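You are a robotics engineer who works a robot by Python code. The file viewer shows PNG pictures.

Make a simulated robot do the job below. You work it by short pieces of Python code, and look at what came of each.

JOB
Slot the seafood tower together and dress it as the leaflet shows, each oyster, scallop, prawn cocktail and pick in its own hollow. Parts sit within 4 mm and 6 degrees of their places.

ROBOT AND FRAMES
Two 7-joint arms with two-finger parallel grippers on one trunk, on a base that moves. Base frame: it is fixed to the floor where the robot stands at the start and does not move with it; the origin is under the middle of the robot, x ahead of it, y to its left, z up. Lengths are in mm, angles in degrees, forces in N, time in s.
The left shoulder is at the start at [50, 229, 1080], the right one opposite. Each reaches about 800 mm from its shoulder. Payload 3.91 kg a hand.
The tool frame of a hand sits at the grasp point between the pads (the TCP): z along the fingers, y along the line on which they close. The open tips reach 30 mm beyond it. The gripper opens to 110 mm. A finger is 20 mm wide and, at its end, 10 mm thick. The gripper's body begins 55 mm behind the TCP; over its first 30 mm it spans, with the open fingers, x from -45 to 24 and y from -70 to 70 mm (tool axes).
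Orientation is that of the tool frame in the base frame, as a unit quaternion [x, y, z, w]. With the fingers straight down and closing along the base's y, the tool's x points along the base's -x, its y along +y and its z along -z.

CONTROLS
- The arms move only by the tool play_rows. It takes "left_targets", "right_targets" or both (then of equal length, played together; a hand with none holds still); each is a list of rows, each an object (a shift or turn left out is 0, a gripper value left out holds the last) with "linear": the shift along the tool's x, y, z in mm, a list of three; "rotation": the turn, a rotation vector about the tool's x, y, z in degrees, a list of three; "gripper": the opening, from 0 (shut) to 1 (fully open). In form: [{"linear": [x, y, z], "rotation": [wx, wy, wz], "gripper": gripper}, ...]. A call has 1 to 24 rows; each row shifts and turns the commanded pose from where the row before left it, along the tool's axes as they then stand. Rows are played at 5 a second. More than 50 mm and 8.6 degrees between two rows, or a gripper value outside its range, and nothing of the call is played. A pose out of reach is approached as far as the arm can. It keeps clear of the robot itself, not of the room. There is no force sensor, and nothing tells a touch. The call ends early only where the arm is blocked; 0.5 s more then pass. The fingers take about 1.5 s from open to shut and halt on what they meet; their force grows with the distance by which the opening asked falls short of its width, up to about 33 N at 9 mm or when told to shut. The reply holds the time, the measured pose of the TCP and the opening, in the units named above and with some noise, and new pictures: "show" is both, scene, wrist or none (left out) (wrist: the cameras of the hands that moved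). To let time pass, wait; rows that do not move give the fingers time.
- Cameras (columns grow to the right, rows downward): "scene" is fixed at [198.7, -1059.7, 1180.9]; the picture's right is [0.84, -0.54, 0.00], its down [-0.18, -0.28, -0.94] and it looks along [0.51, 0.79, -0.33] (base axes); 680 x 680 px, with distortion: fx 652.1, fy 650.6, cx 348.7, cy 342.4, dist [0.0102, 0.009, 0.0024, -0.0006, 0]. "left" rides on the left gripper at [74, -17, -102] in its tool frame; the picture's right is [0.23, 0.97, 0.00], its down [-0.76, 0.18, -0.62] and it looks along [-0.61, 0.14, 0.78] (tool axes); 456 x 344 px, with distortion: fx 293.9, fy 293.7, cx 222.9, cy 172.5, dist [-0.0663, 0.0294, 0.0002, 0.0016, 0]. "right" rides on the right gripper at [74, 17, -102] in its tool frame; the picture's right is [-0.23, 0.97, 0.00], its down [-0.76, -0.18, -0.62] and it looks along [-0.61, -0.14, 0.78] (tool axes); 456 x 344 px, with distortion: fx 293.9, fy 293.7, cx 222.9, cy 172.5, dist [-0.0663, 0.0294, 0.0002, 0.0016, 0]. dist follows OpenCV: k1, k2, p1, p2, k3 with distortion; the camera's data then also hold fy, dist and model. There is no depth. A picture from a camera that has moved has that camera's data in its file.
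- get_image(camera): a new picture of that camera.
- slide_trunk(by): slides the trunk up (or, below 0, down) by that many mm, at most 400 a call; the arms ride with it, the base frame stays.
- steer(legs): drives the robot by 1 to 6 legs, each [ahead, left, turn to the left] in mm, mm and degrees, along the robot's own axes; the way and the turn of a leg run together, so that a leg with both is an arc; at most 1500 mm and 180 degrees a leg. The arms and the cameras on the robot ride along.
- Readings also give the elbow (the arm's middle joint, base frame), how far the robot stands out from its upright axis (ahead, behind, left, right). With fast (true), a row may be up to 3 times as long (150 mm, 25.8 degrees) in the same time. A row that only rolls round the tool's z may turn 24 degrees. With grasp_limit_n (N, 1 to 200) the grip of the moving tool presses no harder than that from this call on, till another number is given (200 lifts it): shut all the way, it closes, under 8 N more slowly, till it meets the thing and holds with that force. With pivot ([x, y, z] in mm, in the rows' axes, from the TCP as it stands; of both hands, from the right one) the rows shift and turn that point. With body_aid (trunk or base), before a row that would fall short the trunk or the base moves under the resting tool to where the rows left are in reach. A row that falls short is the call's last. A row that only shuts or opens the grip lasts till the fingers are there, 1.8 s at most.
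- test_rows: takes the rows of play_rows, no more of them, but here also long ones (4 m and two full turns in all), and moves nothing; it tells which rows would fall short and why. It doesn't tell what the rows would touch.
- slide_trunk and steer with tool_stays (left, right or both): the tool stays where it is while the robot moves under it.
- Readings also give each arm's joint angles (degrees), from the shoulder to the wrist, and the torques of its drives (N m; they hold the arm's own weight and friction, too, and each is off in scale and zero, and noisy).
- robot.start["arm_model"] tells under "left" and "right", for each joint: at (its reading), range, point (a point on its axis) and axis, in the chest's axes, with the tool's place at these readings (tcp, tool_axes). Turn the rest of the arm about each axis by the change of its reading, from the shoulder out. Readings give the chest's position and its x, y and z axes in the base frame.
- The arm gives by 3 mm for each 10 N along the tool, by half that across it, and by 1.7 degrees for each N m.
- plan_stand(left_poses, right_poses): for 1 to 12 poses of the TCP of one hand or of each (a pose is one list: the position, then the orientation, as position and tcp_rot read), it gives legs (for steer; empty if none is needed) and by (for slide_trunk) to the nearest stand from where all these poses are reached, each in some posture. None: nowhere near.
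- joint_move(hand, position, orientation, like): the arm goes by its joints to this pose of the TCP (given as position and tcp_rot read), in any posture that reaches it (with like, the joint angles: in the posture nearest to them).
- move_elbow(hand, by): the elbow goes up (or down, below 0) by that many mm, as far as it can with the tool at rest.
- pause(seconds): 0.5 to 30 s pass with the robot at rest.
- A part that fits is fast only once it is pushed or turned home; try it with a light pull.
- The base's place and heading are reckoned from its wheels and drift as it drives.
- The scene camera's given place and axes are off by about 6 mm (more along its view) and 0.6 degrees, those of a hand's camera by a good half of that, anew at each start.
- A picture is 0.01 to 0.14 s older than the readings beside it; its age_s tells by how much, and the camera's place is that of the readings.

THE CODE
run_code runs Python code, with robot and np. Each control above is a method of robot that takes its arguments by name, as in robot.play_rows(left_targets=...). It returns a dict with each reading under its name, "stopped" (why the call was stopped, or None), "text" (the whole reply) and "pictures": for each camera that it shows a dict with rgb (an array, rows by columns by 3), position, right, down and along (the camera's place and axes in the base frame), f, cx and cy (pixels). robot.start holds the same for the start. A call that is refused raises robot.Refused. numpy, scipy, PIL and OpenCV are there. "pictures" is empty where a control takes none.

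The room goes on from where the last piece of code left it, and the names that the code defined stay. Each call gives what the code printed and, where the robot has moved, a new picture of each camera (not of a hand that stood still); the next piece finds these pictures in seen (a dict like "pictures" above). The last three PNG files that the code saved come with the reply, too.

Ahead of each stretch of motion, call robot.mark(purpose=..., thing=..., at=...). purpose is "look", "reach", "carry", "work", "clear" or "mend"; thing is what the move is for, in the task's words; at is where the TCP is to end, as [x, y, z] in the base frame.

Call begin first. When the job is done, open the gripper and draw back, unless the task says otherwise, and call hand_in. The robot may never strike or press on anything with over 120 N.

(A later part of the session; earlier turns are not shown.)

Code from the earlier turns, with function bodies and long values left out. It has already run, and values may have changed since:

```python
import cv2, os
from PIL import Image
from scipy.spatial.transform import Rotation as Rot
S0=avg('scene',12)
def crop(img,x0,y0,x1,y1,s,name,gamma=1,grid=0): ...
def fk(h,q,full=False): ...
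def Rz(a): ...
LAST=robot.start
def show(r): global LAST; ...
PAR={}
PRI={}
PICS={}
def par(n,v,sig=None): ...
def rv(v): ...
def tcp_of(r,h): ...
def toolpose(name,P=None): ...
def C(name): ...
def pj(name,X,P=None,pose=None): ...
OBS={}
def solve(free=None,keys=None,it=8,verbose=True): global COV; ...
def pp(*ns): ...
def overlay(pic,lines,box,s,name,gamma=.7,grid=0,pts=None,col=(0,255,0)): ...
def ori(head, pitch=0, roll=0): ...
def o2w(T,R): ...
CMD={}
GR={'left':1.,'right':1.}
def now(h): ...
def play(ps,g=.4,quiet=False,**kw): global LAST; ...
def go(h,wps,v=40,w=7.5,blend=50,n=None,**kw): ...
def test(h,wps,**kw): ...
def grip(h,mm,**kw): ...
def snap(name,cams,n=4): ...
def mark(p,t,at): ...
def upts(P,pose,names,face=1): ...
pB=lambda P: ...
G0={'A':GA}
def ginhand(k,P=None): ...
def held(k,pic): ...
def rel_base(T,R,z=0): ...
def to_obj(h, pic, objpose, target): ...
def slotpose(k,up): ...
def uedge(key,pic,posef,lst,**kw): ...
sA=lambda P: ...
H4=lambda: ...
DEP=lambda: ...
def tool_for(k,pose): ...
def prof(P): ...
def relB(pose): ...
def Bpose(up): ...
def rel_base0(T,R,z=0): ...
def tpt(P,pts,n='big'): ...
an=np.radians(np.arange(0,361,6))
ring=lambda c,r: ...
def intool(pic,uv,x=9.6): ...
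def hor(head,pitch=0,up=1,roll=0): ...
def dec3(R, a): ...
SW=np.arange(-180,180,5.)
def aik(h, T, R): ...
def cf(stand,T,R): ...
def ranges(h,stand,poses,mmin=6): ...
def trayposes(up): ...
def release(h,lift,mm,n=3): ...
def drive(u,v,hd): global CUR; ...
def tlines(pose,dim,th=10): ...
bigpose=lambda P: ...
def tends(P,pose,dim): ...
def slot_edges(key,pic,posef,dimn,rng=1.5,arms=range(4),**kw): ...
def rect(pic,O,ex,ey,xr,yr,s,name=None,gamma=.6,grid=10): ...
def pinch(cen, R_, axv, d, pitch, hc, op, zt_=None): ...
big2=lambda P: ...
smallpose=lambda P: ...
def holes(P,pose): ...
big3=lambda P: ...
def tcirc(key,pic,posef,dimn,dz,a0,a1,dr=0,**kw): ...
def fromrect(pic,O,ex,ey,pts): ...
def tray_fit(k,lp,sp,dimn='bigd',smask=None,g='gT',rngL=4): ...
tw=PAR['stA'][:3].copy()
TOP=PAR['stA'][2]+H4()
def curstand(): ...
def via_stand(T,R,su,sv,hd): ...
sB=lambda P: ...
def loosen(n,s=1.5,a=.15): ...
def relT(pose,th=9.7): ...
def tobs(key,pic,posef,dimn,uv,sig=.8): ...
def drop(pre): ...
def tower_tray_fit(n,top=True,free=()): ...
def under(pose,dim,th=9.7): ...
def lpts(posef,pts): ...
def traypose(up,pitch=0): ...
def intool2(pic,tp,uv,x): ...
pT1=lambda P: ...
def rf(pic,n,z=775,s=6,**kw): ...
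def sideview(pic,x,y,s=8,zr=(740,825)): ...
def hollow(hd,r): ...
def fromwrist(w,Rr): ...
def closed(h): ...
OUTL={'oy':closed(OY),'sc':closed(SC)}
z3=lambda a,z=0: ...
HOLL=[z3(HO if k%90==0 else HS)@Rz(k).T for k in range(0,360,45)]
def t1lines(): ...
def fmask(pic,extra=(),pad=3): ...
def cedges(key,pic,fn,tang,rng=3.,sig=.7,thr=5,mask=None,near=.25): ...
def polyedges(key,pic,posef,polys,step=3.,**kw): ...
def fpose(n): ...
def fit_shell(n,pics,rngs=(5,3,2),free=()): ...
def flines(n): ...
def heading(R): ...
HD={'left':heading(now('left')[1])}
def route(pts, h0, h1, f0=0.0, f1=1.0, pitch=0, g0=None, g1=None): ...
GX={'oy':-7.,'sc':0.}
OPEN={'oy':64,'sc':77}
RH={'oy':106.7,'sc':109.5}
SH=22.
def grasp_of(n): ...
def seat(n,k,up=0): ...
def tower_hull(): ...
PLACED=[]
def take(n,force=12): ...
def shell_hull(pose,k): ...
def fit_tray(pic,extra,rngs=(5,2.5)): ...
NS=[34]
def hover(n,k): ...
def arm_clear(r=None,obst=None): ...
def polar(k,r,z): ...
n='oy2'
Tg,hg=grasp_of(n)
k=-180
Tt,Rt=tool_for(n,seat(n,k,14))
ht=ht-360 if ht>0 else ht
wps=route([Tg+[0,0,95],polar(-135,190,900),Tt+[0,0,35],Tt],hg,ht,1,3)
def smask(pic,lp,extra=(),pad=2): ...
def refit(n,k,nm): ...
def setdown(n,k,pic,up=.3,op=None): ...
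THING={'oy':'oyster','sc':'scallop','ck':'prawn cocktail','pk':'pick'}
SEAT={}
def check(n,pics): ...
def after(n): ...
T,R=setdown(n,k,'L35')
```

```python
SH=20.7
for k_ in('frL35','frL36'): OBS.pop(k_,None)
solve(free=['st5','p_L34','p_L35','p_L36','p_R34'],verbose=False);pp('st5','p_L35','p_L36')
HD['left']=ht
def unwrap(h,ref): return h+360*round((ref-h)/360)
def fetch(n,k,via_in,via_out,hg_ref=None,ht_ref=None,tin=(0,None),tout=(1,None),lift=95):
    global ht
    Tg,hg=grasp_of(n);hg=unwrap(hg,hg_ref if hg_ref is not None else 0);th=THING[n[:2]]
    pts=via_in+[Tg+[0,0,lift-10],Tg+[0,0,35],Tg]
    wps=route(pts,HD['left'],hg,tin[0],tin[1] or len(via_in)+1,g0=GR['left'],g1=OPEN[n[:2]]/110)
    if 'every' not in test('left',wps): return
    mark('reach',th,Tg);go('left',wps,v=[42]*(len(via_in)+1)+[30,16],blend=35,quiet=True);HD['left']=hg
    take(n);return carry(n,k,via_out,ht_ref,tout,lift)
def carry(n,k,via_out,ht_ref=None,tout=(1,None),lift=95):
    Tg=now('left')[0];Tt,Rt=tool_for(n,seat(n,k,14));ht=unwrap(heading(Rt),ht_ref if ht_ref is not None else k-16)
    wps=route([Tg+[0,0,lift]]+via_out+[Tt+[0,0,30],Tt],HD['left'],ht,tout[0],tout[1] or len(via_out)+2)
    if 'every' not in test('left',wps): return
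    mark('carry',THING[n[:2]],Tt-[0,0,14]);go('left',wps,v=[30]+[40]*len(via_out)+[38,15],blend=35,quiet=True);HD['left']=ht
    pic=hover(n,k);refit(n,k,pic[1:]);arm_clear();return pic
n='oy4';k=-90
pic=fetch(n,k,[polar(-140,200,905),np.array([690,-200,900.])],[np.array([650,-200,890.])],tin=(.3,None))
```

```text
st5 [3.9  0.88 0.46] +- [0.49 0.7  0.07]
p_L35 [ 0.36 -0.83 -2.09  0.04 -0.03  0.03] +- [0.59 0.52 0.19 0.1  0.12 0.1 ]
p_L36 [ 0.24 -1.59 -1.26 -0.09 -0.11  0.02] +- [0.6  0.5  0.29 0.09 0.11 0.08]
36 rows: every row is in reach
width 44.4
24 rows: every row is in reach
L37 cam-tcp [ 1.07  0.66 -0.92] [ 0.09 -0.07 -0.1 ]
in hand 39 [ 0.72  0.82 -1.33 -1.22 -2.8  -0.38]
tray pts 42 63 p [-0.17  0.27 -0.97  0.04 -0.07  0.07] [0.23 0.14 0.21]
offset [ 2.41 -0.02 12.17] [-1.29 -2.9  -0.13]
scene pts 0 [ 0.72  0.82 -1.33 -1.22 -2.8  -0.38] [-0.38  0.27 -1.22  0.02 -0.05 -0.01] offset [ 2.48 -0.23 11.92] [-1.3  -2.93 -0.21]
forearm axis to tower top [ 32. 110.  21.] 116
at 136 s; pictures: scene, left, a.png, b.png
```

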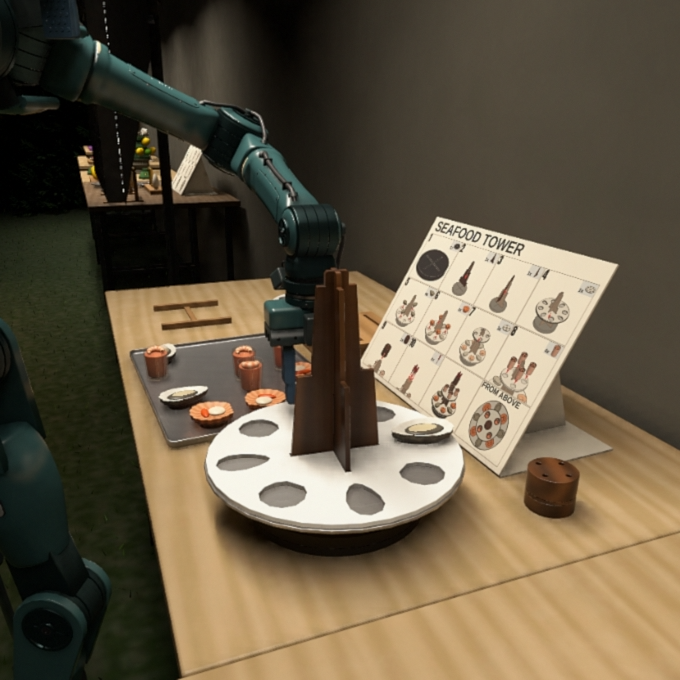

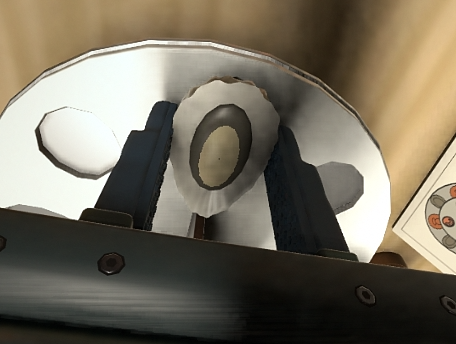

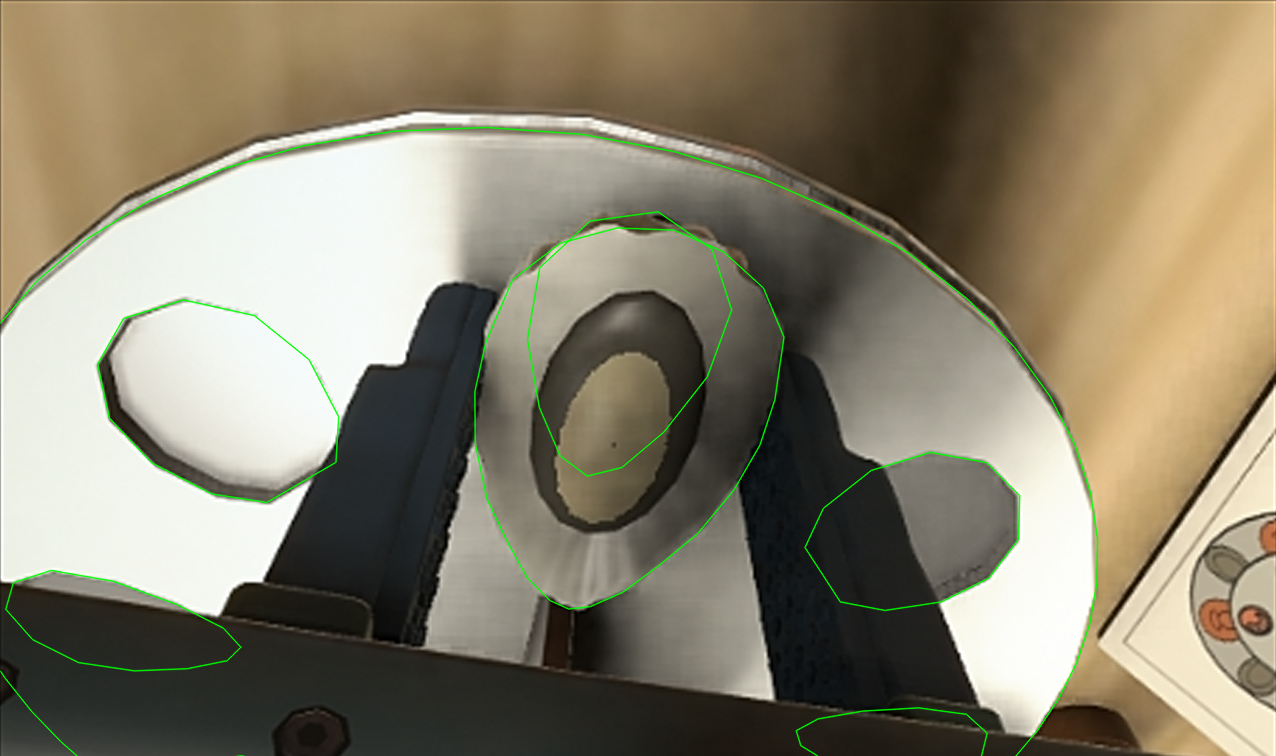

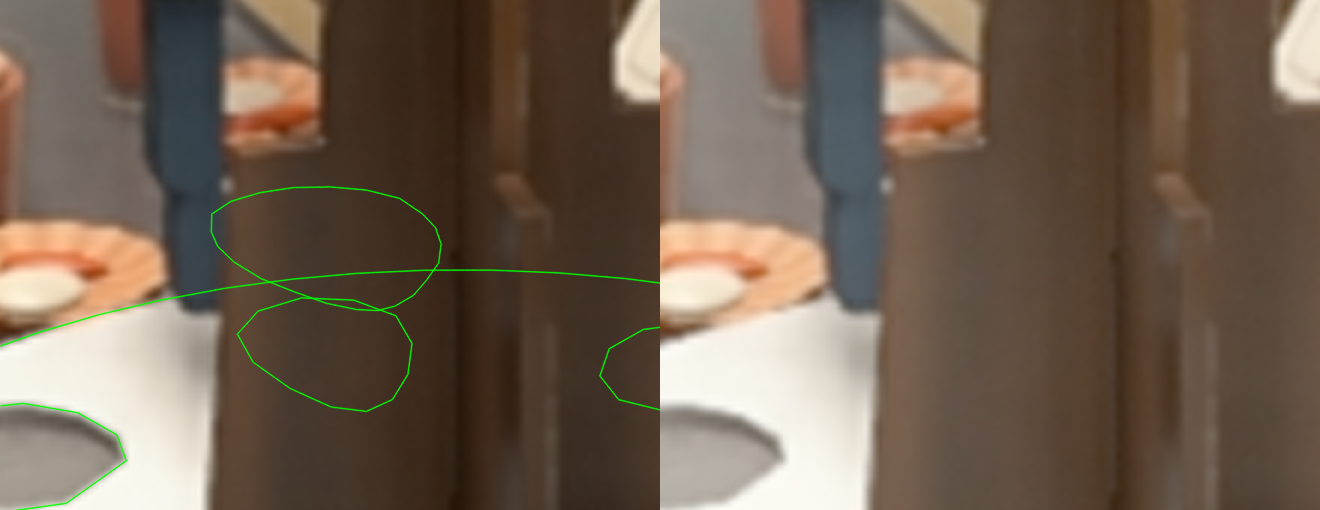

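```python
par('mant',[-3,24,13.5,-4],[3,3,3,4])
def ell_edges(key,pic,posef,tn,N=28,**kw):
    an_=np.linspace(0,2*np.pi,N,endpoint=False)
    def f(P,e=0):
        T,R=posef(P);c,a,b,z=P[tn];return np.c_[c+a*np.cos(an_+e),b*np.sin(an_+e),np.full(N,z)]@R.T+T
    return cedges(key,pic,f,lambda P:f(P,.01),**kw)
for rg in(4,2):
    ks=[]
    for nn,pc,pf in(('oy2','L34',fpose('oy2')),('oy4','L34',fpose('oy4')),('oy2','L18',fpose('oy2')),('oy3','L18',fpose('oy3')),('oy1','L0',fpose('oy1')),('oy4','L0',fpose('oy4')),('oy2','L35',held('oy2','L35'))):
        ell_edges('m'+nn+pc,pc,pf,'mant',rng=rg*(1.5 if pc=='L35' else .8),mask=fmask(pc),sig=.7);ks.append('m'+nn+pc)
    solve(free=['mant'],keys=ks,verbose=rg==2)
pp('mant')
TEMPL={'oy':['mant'],'sc':[]}
def inhand(n,pic):
    hp=held(n,pic);PRI['g'+n]=(np.zeros(6),np.array([3,.6,.7,1,1.5,4]));ks=['h'+n]
    for rg in(7,4,3):
        c=polyedges('h'+n,pic,hp,[z3(OUTL[n[:2]])],rng=rg,mask=fmask(pic),sig=2)
        for t in TEMPL[n[:2]]: ell_edges('h'+t+n,pic,hp,t,rng=rg,mask=fmask(pic),sig=1.2);ks.append('h'+t+n)
        solve(free=['g'+n],keys=[x for x in set(ks) if x in OBS],verbose=False)
    print('in hand',PAR['g'+n])
def hover(n,k):
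    NS[0]+=1;nm=str(NS[0]);snap(nm,['left','scene'],3);pic='L'+nm;inhand(n,pic);fit_tray(pic,[shell_hull(held(n,pic)(PAR),n[:2])]);return pic
def refit(n,k,nm):
    pic='L'+nm;hp=held(n,pic);sp='S'+nm
    behind=np.linalg.norm(hp(PAR)[0][:2]-S0['position'][:2])>np.linalg.norm(tw[:2]-S0['position'][:2])
    for it in range(2):
        c=polyedges('hs'+n,sp,hp,[z3(OUTL[n[:2]])],rng=2.5,mask=smask(sp,pic,[tower_hull()] if behind else []),sig=1,thr=5)
        solve(free=['g'+n,'p_'+pic],keys=[x for x in['h'+n,'hs'+n,'ft'+pic]+['h'+t+n for t in TEMPL[n[:2]]] if x in OBS],verbose=False)
    Ts,Rs=seat(n,k);T,R=hp(PAR);print('scene pts',c,PAR['g'+n],PAR['p_'+pic],'offset',Rs.T@(T-Ts),Rot.from_matrix(Rs.T@R).as_rotvec(degrees=True))
    L=[z3(OUTL[n[:2]])@R.T+T]+t1lines()
    for t in TEMPL[n[:2]]: c_,a,b,z=PAR[t];L.append(np.c_[c_+a*np.cos(an),b*np.sin(an),z+0*an]@R.T+T)
    o1=overlay(pic,L,(0,0,456,270),2.2,None,1);c=pj(sp,T)[0].astype(int);box=(c[0]-45,c[1]-45,c[0]+45,c[1]+54)
    Image.fromarray(np.hstack([o1,overlay(sp,L,box,6,None,.8)])).save('a.png')
inhand(n,pic);refit(n,k,pic[1:])
T,R=setdown(n,k,pic)
go('left',[(T+[0,0,50],R)],v=25,quiet=True);after(n)
```

```text
rms px: {'moy2L34': 0.14, 'moy4L34': 0.23, 'moy2L18': 0.12, 'moy3L18': 0.26, 'moy1L0': 0.13, 'moy4L0': 0.15, 'moy2L35': 0.52}
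mant [-2.89 24.5  13.9  -3.28] +- [0.1  0.09 0.07 0.17]
in hand [-0.1   0.41  0.09 -0.11 -1.23 -0.2 ]
scene pts 0 [-0.1   0.41  0.09 -0.11 -1.23 -0.2 ] [-0.38  0.27 -1.22  0.02 -0.05 -0.01] offset [ 1.67 -0.65 13.34] [-0.19 -1.35 -0.03]
tcp moved -12.100000000000023 wanted -13.039271600884376
L38 cam-tcp [-0.99  1.98 -0.43] [0.14 0.17 0.02]
tray pts 41 84 p [-0.76  0.18 -1.19  0.07 -0.08 -0.14] [0.29 0.2  0.3 ]
oy4 seat error [ 0.53  0.47 -2.31 -1.5  -2.78  0.18] +- [0.32 0.14 0.85 1.83 1.01 0.59]
at 139 s; pictures: scene, left, a.png, c.png
```

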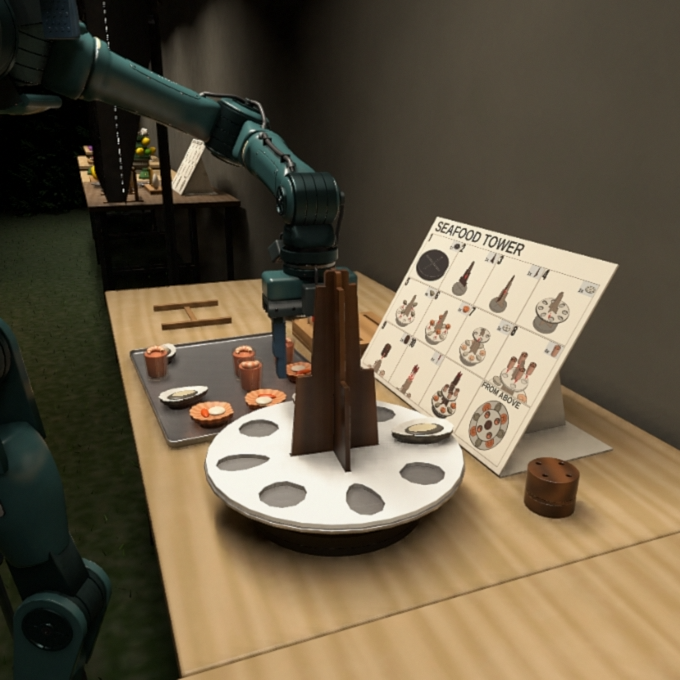

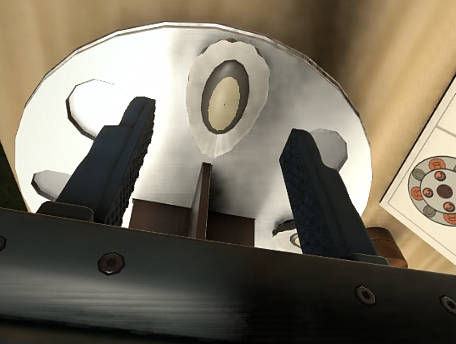

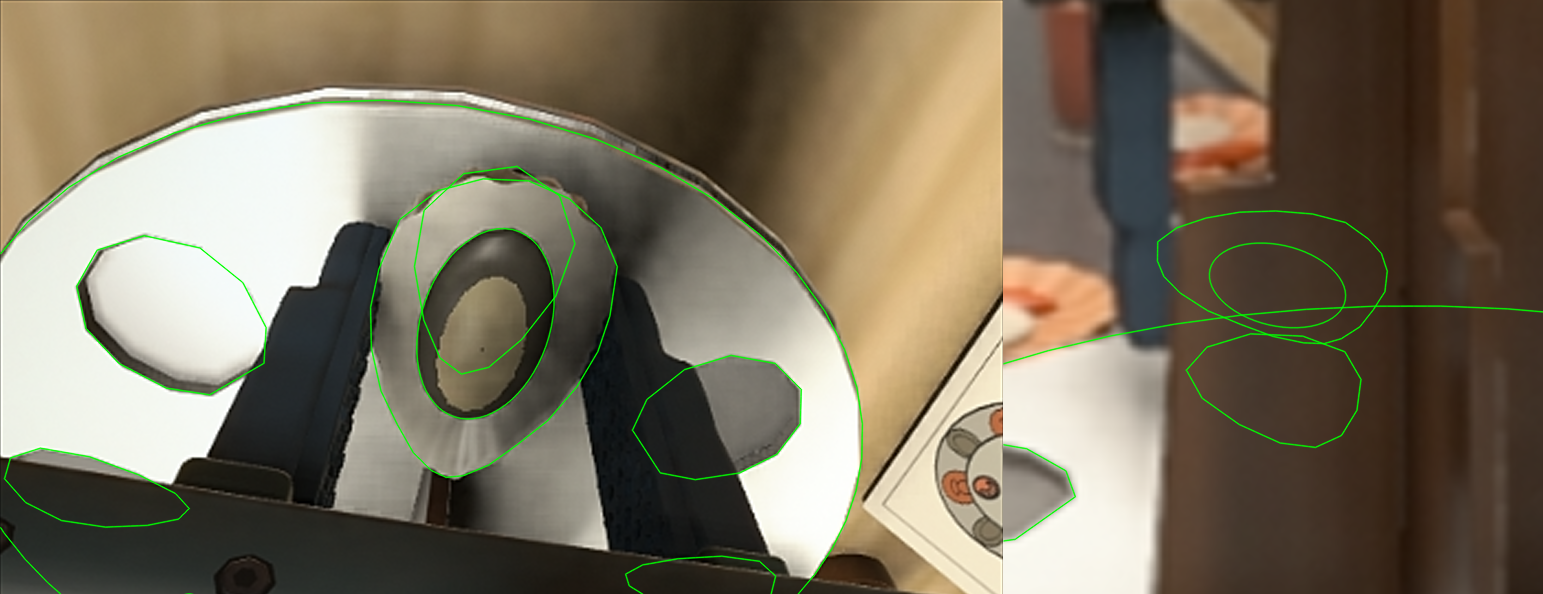

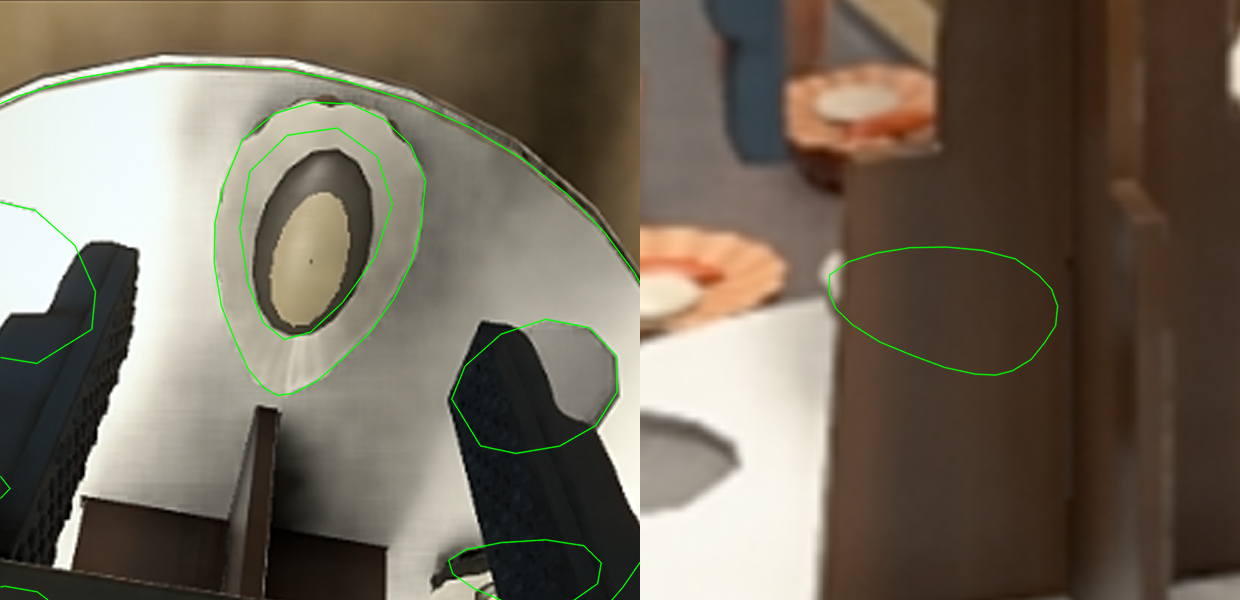

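```python
import inspect
print(sorted(PICS.keys()))
print({k:np.round(v,1) for k,v in PAR.items() if k.startswith('f_')})
print(now('left'),HD,GR)
```

```text
['L0', 'L1', 'L10', 'L11', 'L12', 'L13', 'L14', 'L15', 'L16', 'L17', 'L18', 'L19', 'L2', 'L20', 'L21', 'L22', 'L23', 'L24', 'L25', 'L26', 'L27', 'L28', 'L29', 'L3', 'L30', 'L31', 'L32', 'L33', 'L34', 'L35', 'L36', 'L37', 'L38', 'L4', 'L5', 'L6', 'L7', 'L8', 'L9', 'R0', 'R1', 'R11', 'R13', 'R14', 'R15', 'R18', 'R2', 'R28', 'R3', 'R34', 'R7', 'R8', 'S0', 'S1', 'S10', 'S11', 'S13', 'S14', 'S15', 'S16', 'S17', 'S18', 'S20', 'S22', 'S23', 'S24', 'S25', 'S26', 'S27', 'S28', 'S29', 'S30', 'S31', 'S32', 'S33', 'S34', 'S35', 'S36', 'S37', 'S38', 'S6', 'S7', 'S8', 'S9']
{'f_oy1': array([540.4,  58.3,  56.5]), 'f_oy2': array([567.4, -61.4, -77. ]), 'f_oy3': array([ 505.7, -146.5,    2.8]), 'f_oy4': array([674.7,   6.4,  40. ]), 'f_sc1': array([ 516.2, -228.7,  -12.6]), 'f_sc2': array([ 605.1, -228.1, -131.7]), 'f_sc3': array([ 698., -248.,   -3.]), 'f_sc4': array([ 707.5, -154.3,   89.3])}
(array([ 596.24, -384.28,  900.24]), array([[ 0.28,  0.96,  0.  ],
       [ 0.96, -0.28, -0.  ],
       [-0.  ,  0.  , -1.  ]])) {'left': np.float64(-106.25032124158963)} {'left': 0.5818181818181818, 'right': 1.0}
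at 139 s; pictures: none, as the robot has not moved
```

```python
def sv(pic,name,box=None,s=2):
    im=np.clip(PICS[pic]['rgb'],0,255).astype(np.uint8)
    if box: im=im[box[1]:box[3],box[0]:box[2]]
    Image.fromarray(cv2.resize(im,None,fx=s,fy=s,interpolation=cv2.INTER_CUBIC)).save(name)
sv('S38','a.png',None,1.6);sv('L38','b.png',None,2);sv('L34','c.png',None,2)
import os;print(os.getcwd(),[f for f in os.listdir('.') if f.endswith('png')])
```

```text
/workdir/runs/start0 ['a.png', 'c.png', 'b.png']
at 139 s; pictures: a.png, b.png, c.png
```

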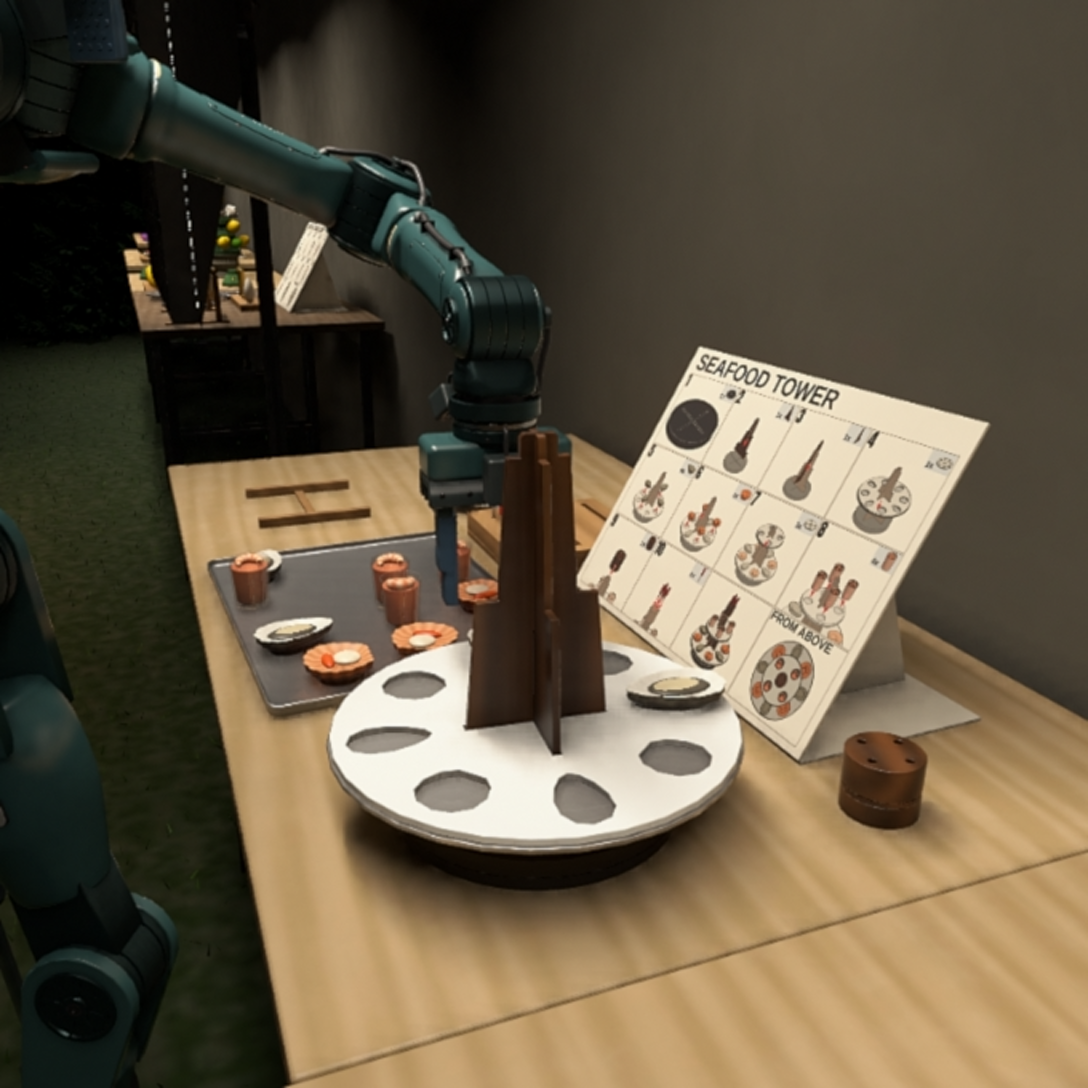

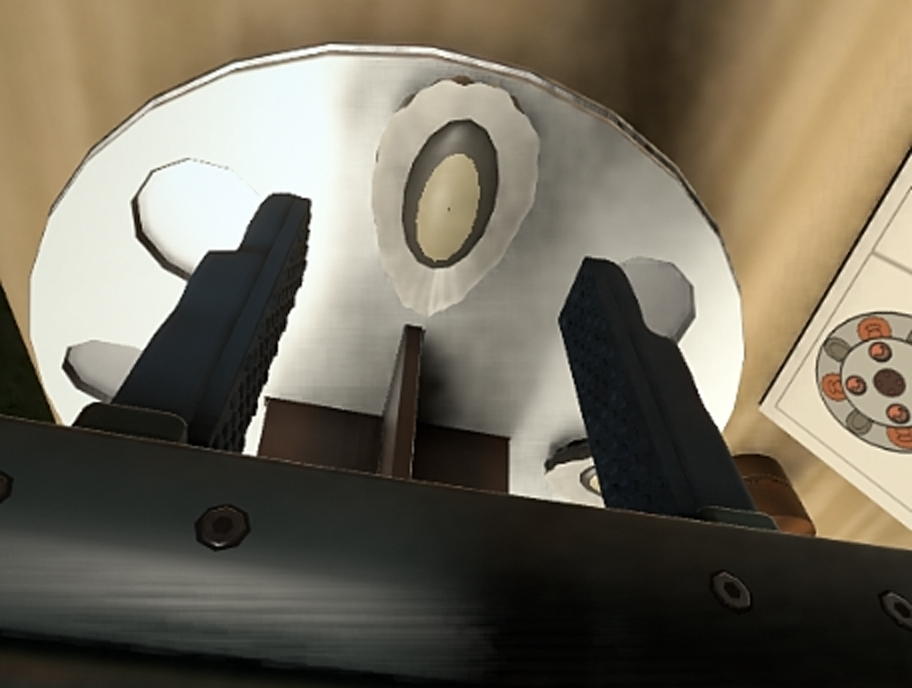

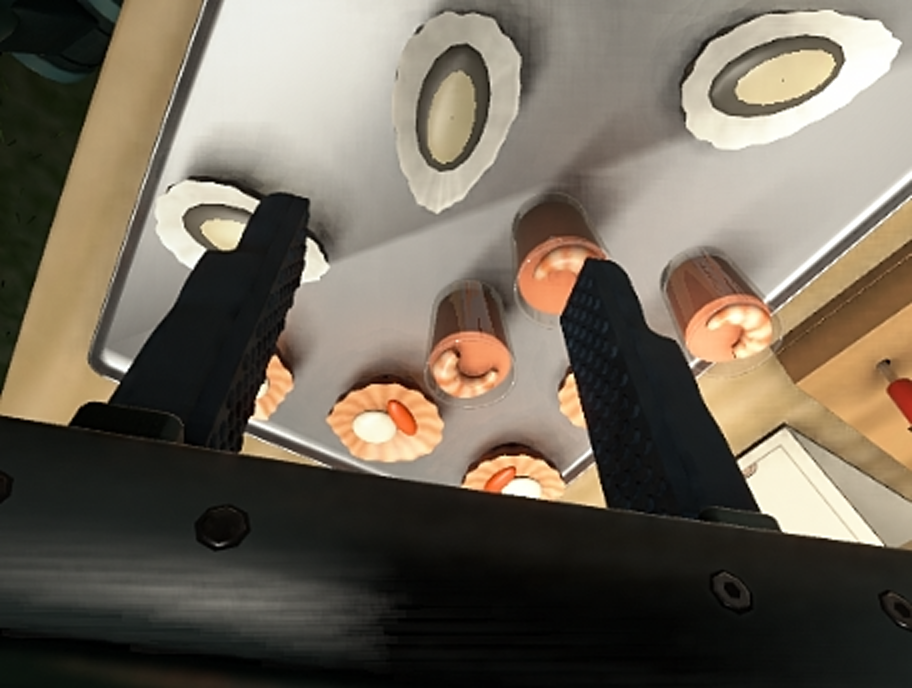

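```python
show(LAST)
print(tw,TOP,PAR['T1'],PAR['mant'],PAR['zs'])
for k in (0,45,90,135,180,-45,-90,-135): print(k,seat('oy',k)[0],hollow(k,100)[1])
print(np.round(OUTL['oy'],1).tolist());print(np.round(OUTL['sc'],1).tolist())
```

```text
stopped None
time 139.3
left_position [589.0, -389.8, 901.1]
left_tcp_rot [0.802, 0.598, -0.002, 0.003]
left_gripper_width 64.3
left_joint angles [61.7, 41.9, -85.8, 98.7, 66.9, -78.4, -4.6]
left_joint torques [12.02, 1.02, 4.98, 0.94, 0.18, 0.25, -0.2]
left_elbow [634.9, -99.9, 1157.2]
right_position [257.0, -622.7, 1259.3]
right_tcp_rot [0.372, 0.928, -0.001, 0.0]
right_gripper_width 109.9
right_joint angles [100.7, 52.5, -66.7, 116.7, -68.2, 114.7, -109.6]
right_joint torques [12.08, -2.75, 6.04, -0.72, -0.01, 0.04, -0.07]
right_elbow [8.7, -728.1, 1315.2]
left joints allow a turn about the tool's z of [170.0, -230.0]
trunk travel left (down, up) [-491.0, 12.0]
robot x, y, heading [146.6, -220.0, -43.8]
stands out [496.0, 295.0, 485.0, 532.0]
chest position [149.6, -219.7, 1271.4]
[ 565.09 -494.53  785.34] 1032.8543119959097 [ 564.69 -494.54  820.37  -16.4     0.13   -0.05] [-2.89 24.5  13.9  -3.28] [773.77]
0 [ 462.33 -464.41  835.07] -16.401342468459955
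45 [ 471.01 -545.62  835.07] 28.598657531540045
90 [ 534.56 -596.9   835.07] 73.59865753154004
135 [ 615.76 -588.22  835.07] 118.59865753154004
180 [ 667.05 -524.67  835.07] 163.59865753154006
-45 [ 513.61 -400.86  835.07] -61.40134246845996
-90 [ 594.82 -392.18  835.07] -106.40134246845996
-135 [ 658.37 -443.47  835.07] -151.40134246845994
[[-38.5, 0.0], [-37.0, 8.0], [-33.0, 15.5], [-26.0, 21.3], [-15.0, 23.7], [-6.0, 24.2], [4.0, 22.8], [15.0, 19.3], [24.0, 14.3], [32.0, 9.3], [37.0, 4.0], [38.5, 0.0], [37.0, -4.0], [32.0, -9.3], [24.0, -14.3], [15.0, -19.3], [4.0, -22.8], [-6.0, -24.2], [-15.0, -23.7], [-26.0, -21.3], [-33.0, -15.5], [-37.0, -8.0], [-38.5, -0.0]]
[[-30.7, 0.0], [-28.7, 11.0], [-22.0, 21.7], [-12.0, 28.7], [0.0, 31.0], [12.0, 28.5], [22.0, 22.8], [29.7, 15.0], [30.5, 0.0], [29.7, -15.0], [22.0, -22.8], [12.0, -28.5], [0.0, -31.0], [-12.0, -28.7], [-22.0, -21.7], [-28.7, -11.0], [-30.7, -0.0]]
at 139 s; pictures: none, as the robot has not moved
```

```python
pic=fetch('oy3',0,[np.array([560,-270,905.])],[polar(-42,185,898),polar(-12,135,895)],hg_ref=0,ht_ref=-16,tin=(.15,2),tout=(1,None))
```

```text
18 rows: every row is in reach
width 44.3
13 rows: every row is in reach
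L39 cam-tcp [ 0.04  2.12 -0.3 ] [0.03 0.02 0.11]
in hand [ 1.43  0.33 -0.15 -0.2  -1.03 -0.74]
tray pts 56 65 p [-0.57 -1.39 -1.59  0.1  -0.01  0.05] [0.13 0.2  0.2 ]
scene pts 43 [ 0.59  0.15  1.2   0.02  0.1  -0.51] [-0.61 -1.4  -1.67  0.02 -0.   -0.06] offset [ 4.03 -2.45 15.16] [-0.09  0.23 -0.2 ]
forearm axis to tower top [-102.   40.   23.] 112
at 149 s; pictures: scene, left, a.png
```

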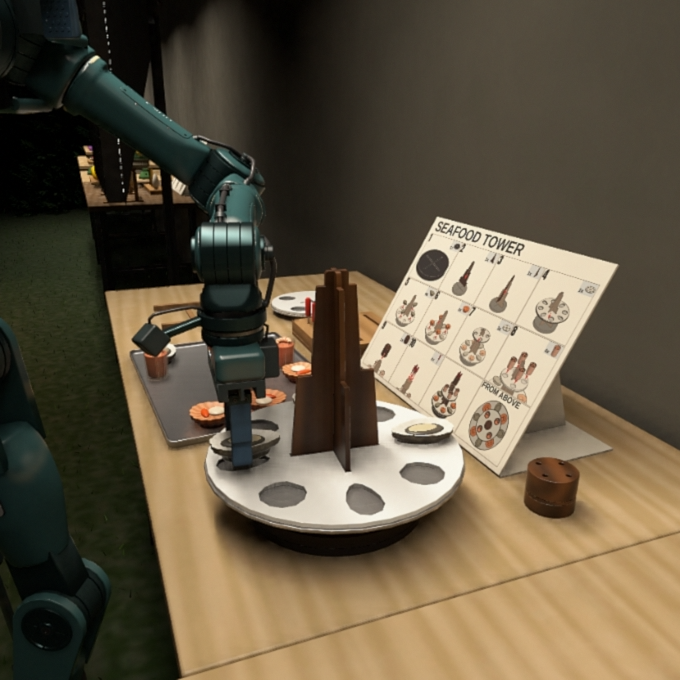

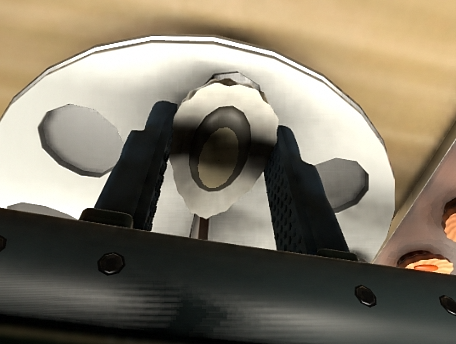

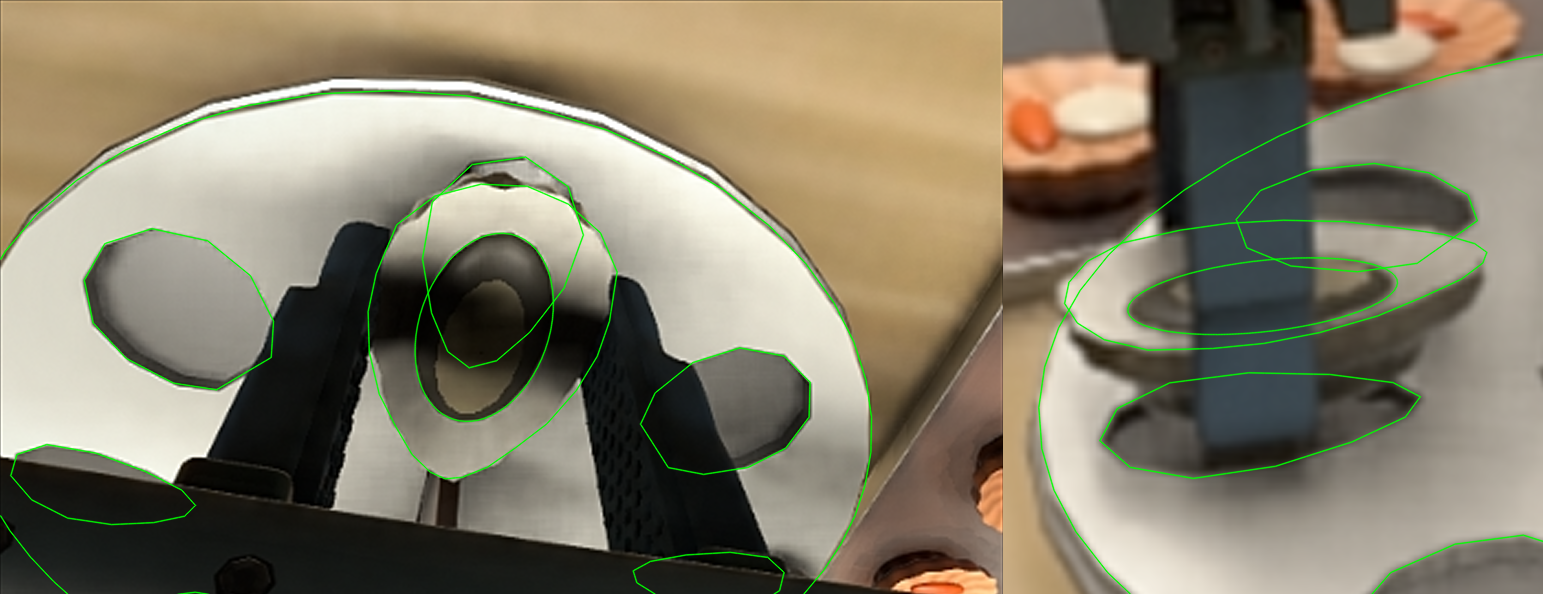

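```python
T,R=setdown('oy3',0,pic); go('left',[(T+[0,0,50],R)],v=25,quiet=True); after('oy3')
```

```text
tcp moved -14.5 wanted -14.862533229439805
L40 cam-tcp [-0.62 -0.49 -0.  ] [ 0.03 -0.11  0.05]
tray pts 40 84 p [-0.99 -0.6  -0.89  0.07  0.01 -0.17] [0.2  0.3  0.32]
oy3 seat error [-0.36  0.72 -1.06 -1.6   0.18  0.84] +- [0.15 0.14 0.24 0.63 0.5  0.6 ]
at 153 s; pictures: scene, left, c.png
```

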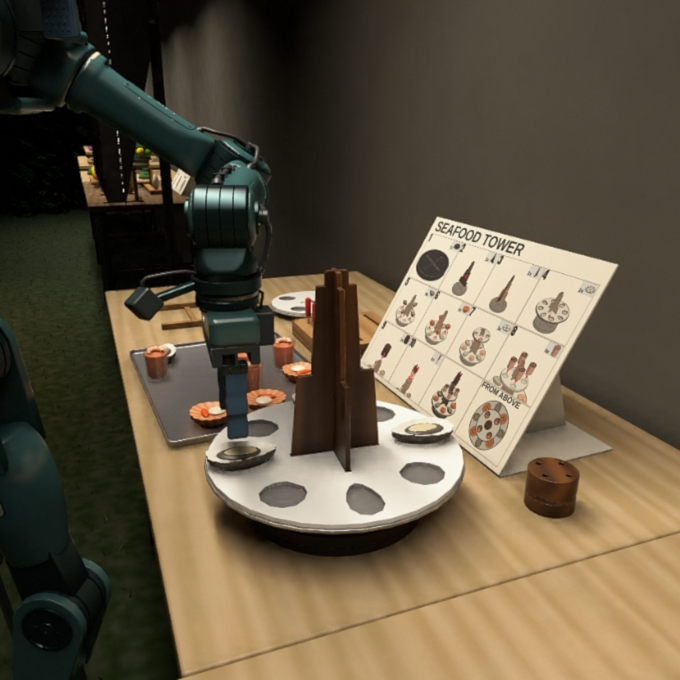

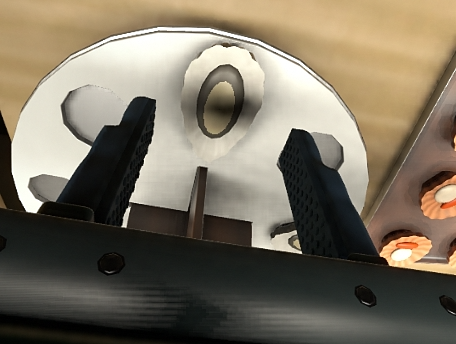

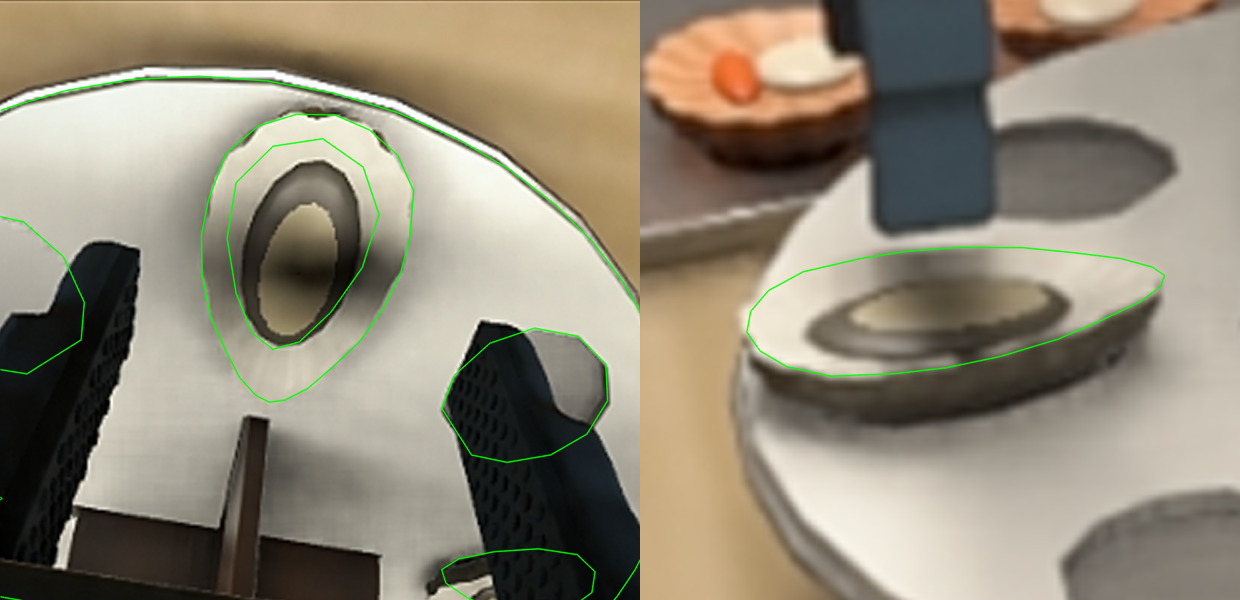

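```python
show(LAST);print(SW)
for j in robot.start['arm_model']['left']['joints'] if 'joints' in robot.start['arm_model']['left'] else [robot.start['arm_model']['left']]: print(j)
```

```text
stopped None
time 152.7
left_position [449.6, -463.9, 899.5]
left_tcp_rot [0.146, 0.989, 0.0, -0.002]
left_gripper_width 64.2
left_joint angles [54.5, 20.2, -81.5, 98.1, 56.7, -89.9, 102.3]
left_joint torques [11.48, -0.68, 4.45, 2.66, 0.11, 0.37, -0.15]
left_elbow [580.7, -194.1, 1100.3]
right_position [257.0, -622.8, 1259.4]
right_tcp_rot [0.372, 0.928, -0.001, 0.0]
right_gripper_width 109.9
right_joint angles [100.7, 52.5, -66.7, 116.7, -68.2, 114.7, -109.6]
right_joint torques [11.74, -3.05, 5.95, -0.66, -0.03, -0.01, -0.06]
right_elbow [8.7, -728.1, 1315.2]
left joints allow a turn about the tool's z of [280.0, -110.0]
trunk travel left (down, up) [-491.0, 12.0]
robot x, y, heading [146.6, -220.0, -43.8]
stands out [433.0, 295.0, 375.0, 532.0]
chest position [149.7, -221.1, 1272.4]
[-180. -175. -170. -165. -160. -155. -150. -145. -140. -135. -130. -125. -120. -115. -110. -105. -100.  -95.  -90.  -85.  -80.  -75.  -70.  -65.
  -60.  -55.  -50.  -45.  -40.  -35.  -30.  -25.  -20.  -15.  -10.   -5.    0.    5.   10.   15.   20.   25.   30.   35.   40.   45.   50.   55.
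   60.   65.   70.   75.   80.   85.   90.   95.  100.  105.  110.  115.  120.  125.  130.  135.  140.  145.  150.  155.  160.  165.  170.  175.]
{'at': [88.6, 26.94, -67.43, 92.75, 89.77, -111.97, 65.53], 'range': [[-66.0, 170.0], [-23.0, 147.0], [-147.0, 147.0], [2.0, 144.0], [-164.0, 164.0], [-115.0, 115.0], [-172.0, 172.0]], 'point': [[50.0, 164.6, 0.0], [50.0, 229.0, 0.0], [132.9, 271.1, -2.0], [334.8, 353.0, 0.7], [389.9, 280.2, 36.6], [468.3, 108.0, 112.9], [468.3, 108.0, 57.9]], 'axis': [[0.0, -1.0, 0.0], [0.0244, 0.0, 0.9997], [-0.8912, -0.453, 0.0218], [0.1513, -0.3422, -0.9274], [-0.3843, 0.844, -0.3742], [-0.9101, -0.4144, 0.0001], [0.0001, 0.0, 1.0]], 'slides': [False, False, False, False, False, False, False], 'tcp': [468.3, 108.0, -77.1], 'tool_axes': [[-1.0, -0.0002, 0.0001], [-0.0002, 1.0, 0.0], [-0.0001, 0.0, -1.0]]}
at 153 s; pictures: none, as the robot has not moved
```

```python
def segd(a,b,c,d):
    t=np.linspace(0,1,41)[:,None];A=a+(b-a)*t;B=c+(d-c)*t;D=np.linalg.norm(A[:,None]-B[None],axis=2);return D.min()
def stand_now(dz=0,r=None):
    t,hd=curstand();return (t[0],t[1],hd,t[2]+dz)
def swivel(h,r=None):
    r=r or LAST;q=np.array(r[h+'_joint angles']);P_,RR,pts,_=fk(h,q,1)
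    best=min([(np.abs(qq-q).max(1).min(),b,SW[np.abs(qq-q).max(1).argmin()]) for b,(qq,m,E) in enumerate(aik(h,P_,RR))]);return best
print('now',swivel('left'))
for nm in ['L36','L37','L38','L39']: print(nm,swivel('left',PICS[nm]['r']),PICS[nm]['r']['left_joint angles'])
def clearance(h,stand,T,R,b,sws=range(20,131,10)):
    t,r=cf(stand,T,R);a=aik(h,t,r)
    if not a: print('out of reach');return
    q,m,E=a[b];Rs=Rz(stand[2]);c=np.array([stand[0],stand[1],stand[3]]);Wp=T-R[:,2]*190
    for s in sws:
        i=list(SW).index(s);e=Rs@E[i]+c
        print(' sw',s,'m %d'%m[i],np.round(q[i]).astype(int),'elbow',np.round(e),'fore %.0f'%segd(e,Wp,np.r_[tw[:2],TOP],np.r_[tw[:2],900]))
b0=swivel('left')[1]
for k in (90,):
    Ts,Rs=seat('oy',k);T=Ts+Rs@[GX['oy'],0,14.5];print(k,T);clearance('left',stand_now(),T,ori(k-16.4),b0)
print(GX)
```

```text
now (np.float64(7.506564395643963), 0, np.float64(60.0))
L36 (np.float64(7.513425644396399), 0, np.float64(80.0)) [70.5, 13.7, -87.2, 47.3, 77.0, -75.8, -118.7]
L37 (np.float64(7.505683080827652), 0, np.float64(80.0)) [59.2, 40.0, -88.1, 93.8, 64.7, -73.9, -5.9]
L38 (np.float64(7.504717058777544), 0, np.float64(80.0)) [61.7, 41.9, -85.8, 98.7, 66.9, -78.4, -4.6]
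L39 (np.float64(7.507870731986486), 0, np.float64(60.0)) [51.7, 18.8, -82.9, 92.6, 53.7, -85.8, 99.7]
90 [ 532.58 -603.62  849.57]
 sw 20 m 5 [ 53 -18 -35  26  19 -79 148] elbow [ 455. -319. 1095.] fore 65
 sw 30 m 6 [ 55 -16 -45  26  28 -78 150] elbow [ 466. -317. 1100.] fore 62
 sw 40 m 8 [ 56 -15 -54  26  37 -77 152] elbow [ 476. -316. 1106.] fore 60
 sw 50 m 9 [ 58 -13 -63  26  47 -76 154] elbow [ 485. -316. 1114.] fore 59
 sw 60 m 10 [ 60 -13 -73  26  56 -74 156] elbow [ 492. -317. 1123.] fore 59
 sw 70 m 10 [ 63 -12 -82  26  65 -72 157] elbow [ 498. -320. 1133.] fore 60
 sw 80 m 10 [ 65 -12 -91  26  75 -70 158] elbow [ 503. -323. 1143.] fore 61
 sw 90 m 10 [  67  -12 -100   26   84  -68  158] elbow [ 505. -327. 1154.] fore 63
 sw 100 m 10 [  69  -13 -110   26   94  -65  158] elbow [ 506. -332. 1165.] fore 66
 sw 110 m 9 [  71  -14 -119   26  104  -63  158] elbow [ 505. -337. 1175.] fore 69
 sw 120 m 8 [  73  -15 -128   26  114  -61  157] elbow [ 501. -342. 1185.] fore 72
 sw 130 m 6 [  75  -16 -138   26  125  -59  155] elbow [ 496. -348. 1194.] fore 76
{'oy': -7.0, 'sc': 0.0}
at 153 s; pictures: none, as the robot has not moved
```

```python
def armpts(r,h='left'):
    c=np.array(r['chest position']);a=np.array(r['chest axes']).T;pts=fk(h,r[h+'_joint angles'],1)[2]@a.T+c;return np.array([o2w(p,np.eye(3))[0] for p in pts])
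ims=[]
for nm in ['S36','S38','S40']:
    p=armpts(PICS[nm]['r']);e,w=p[3],p[5];ax=(e-w)/np.linalg.norm(e-w);v=w-C(nm)['position'];ey=np.cross(v,ax);ey/=np.linalg.norm(ey);ey*=np.sign(ey[2])
    print(nm,np.round(e),np.round(w),ey, np.degrees(np.arccos(ax@v/np.linalg.norm(v))))
    ims.append(rect(nm,w,ax,ey,(-80,340),(-90,90),2.4,None,.6,20))
Image.fromarray(np.vstack(ims)).save('a.png')
```

```text
S36 [ 594. -244. 1170.] [ 674. -524. 1093.] [ 0.36 -0.15  0.92] 60.55726188374926
S38 [ 635.  -94. 1157.] [ 595. -384. 1091.] [ 0.63 -0.25  0.73] 29.314473446478104
S40 [ 585. -190. 1102.] [ 457. -462. 1091.] [-0.88  0.4   0.26] 11.008985420263718
at 153 s; pictures: a.png
```

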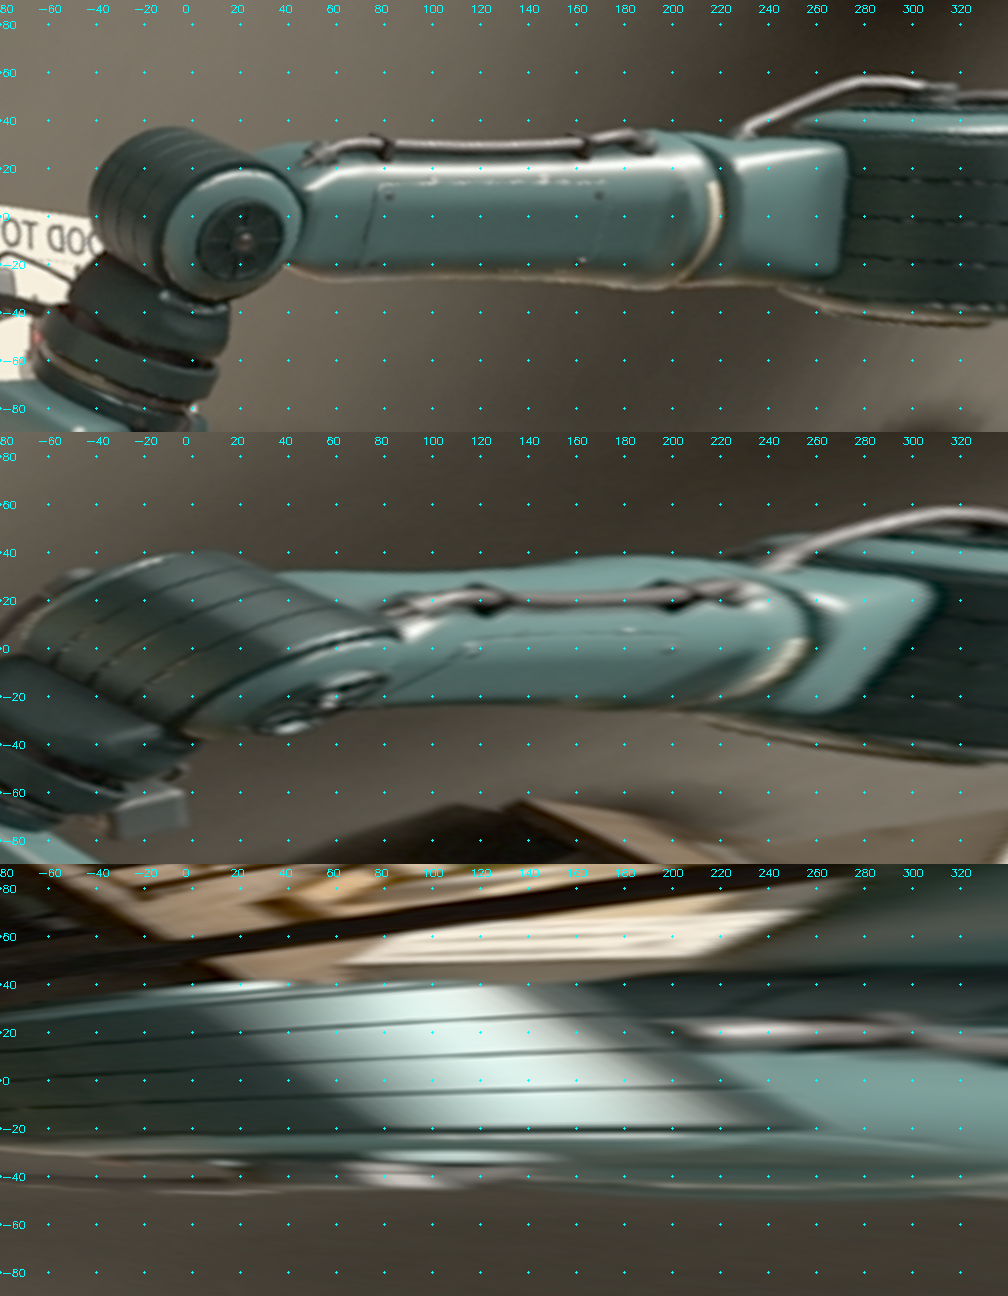

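```python
def j7of(T,hd,sw=70,stand=None,b=0,h='left',pitch=0):
    st=stand or stand_now();t,r=cf(st,np.array(T,float),ori(hd,pitch));a=aik(h,t,r)
    if not a: return None
    q,m,E=a[b];i=list(SW).index(sw);return np.round(q[i]).astype(int)
Tg,hg=grasp_of('oy1');Ts,Rs=seat('oy',90);Tt=Ts+Rs@[-7,0,14.5]
for T in [now('left')[0],[500,-250,900],[525,-80,890],Tg+[0,0,85],Tg,[520,-100,895],[490,-250,900],polar(-25,180,900),polar(15,175,900),polar(55,150,897),Tt+[0,0,44],Tt]:
    print(np.round(T),[j7of(T,0,s) for s in(50,80)])
```

```text
[ 454. -460.  899.] [array([ 43,  13, -67,  91,  44, -97, 108]), array([ 64,  17, -94,  91,  65, -80, 120])]
[ 500 -250  900] [array([  6,  41, -35, 124,  37, -99,  91]), array([ 38,  57, -76, 124,  51, -81, 110])]
[525 -80 890] [array([-38,  24,  22, 129,  32, -96,  43]), array([-48,  49,  14, 129,  43, -79,  64])]
[536.  53. 873.] [array([-39,   9,  51, 118,  35, -95,   6]), array([-58,  27,  41, 118,  49, -78,  25])]
[536.  53. 788.] [array([-36,   7,  45, 104,  29, -82,   2]), array([-50,  25,  30, 104,  42, -68,  22])]
[ 520 -100  895] [array([-36,  27,  16, 131,  32, -97,  50]), array([-43,  53,   7, 131,  43, -80,  71])]
[ 490 -250  900] [array([  6,  42, -38, 125,  36, -99,  93]), array([ 40,  56, -78, 125,  50, -81, 113])]
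[ 430. -376.  900.] [array([  35,   24,  -68,  110,   42, -100,  114]), array([ 61,  27, -97, 110,  59, -81, 130])]
[ 390. -490.  900.] [array([ 46,   4, -74,  87,  45, -97, 116]), array([ 66,   6, -98,  87,  66, -79, 128])]
[ 447. -588.  897.] [array([ 54,  -8, -68,  55,  46, -89, 100]), array([ 68,  -6, -93,  55,  72, -77, 107])]
[ 533. -604.  894.] [array([ 60, -10, -62,  37,  47, -83,  85]), array([ 69,  -7, -89,  37,  74, -75,  89])]
[ 533. -604.  850.] [array([ 58, -13, -63,  26,  47, -76,  81]), array([ 65, -12, -91,  26,  75, -70,  84])]
at 153 s; pictures: none, as the robot has not moved
```

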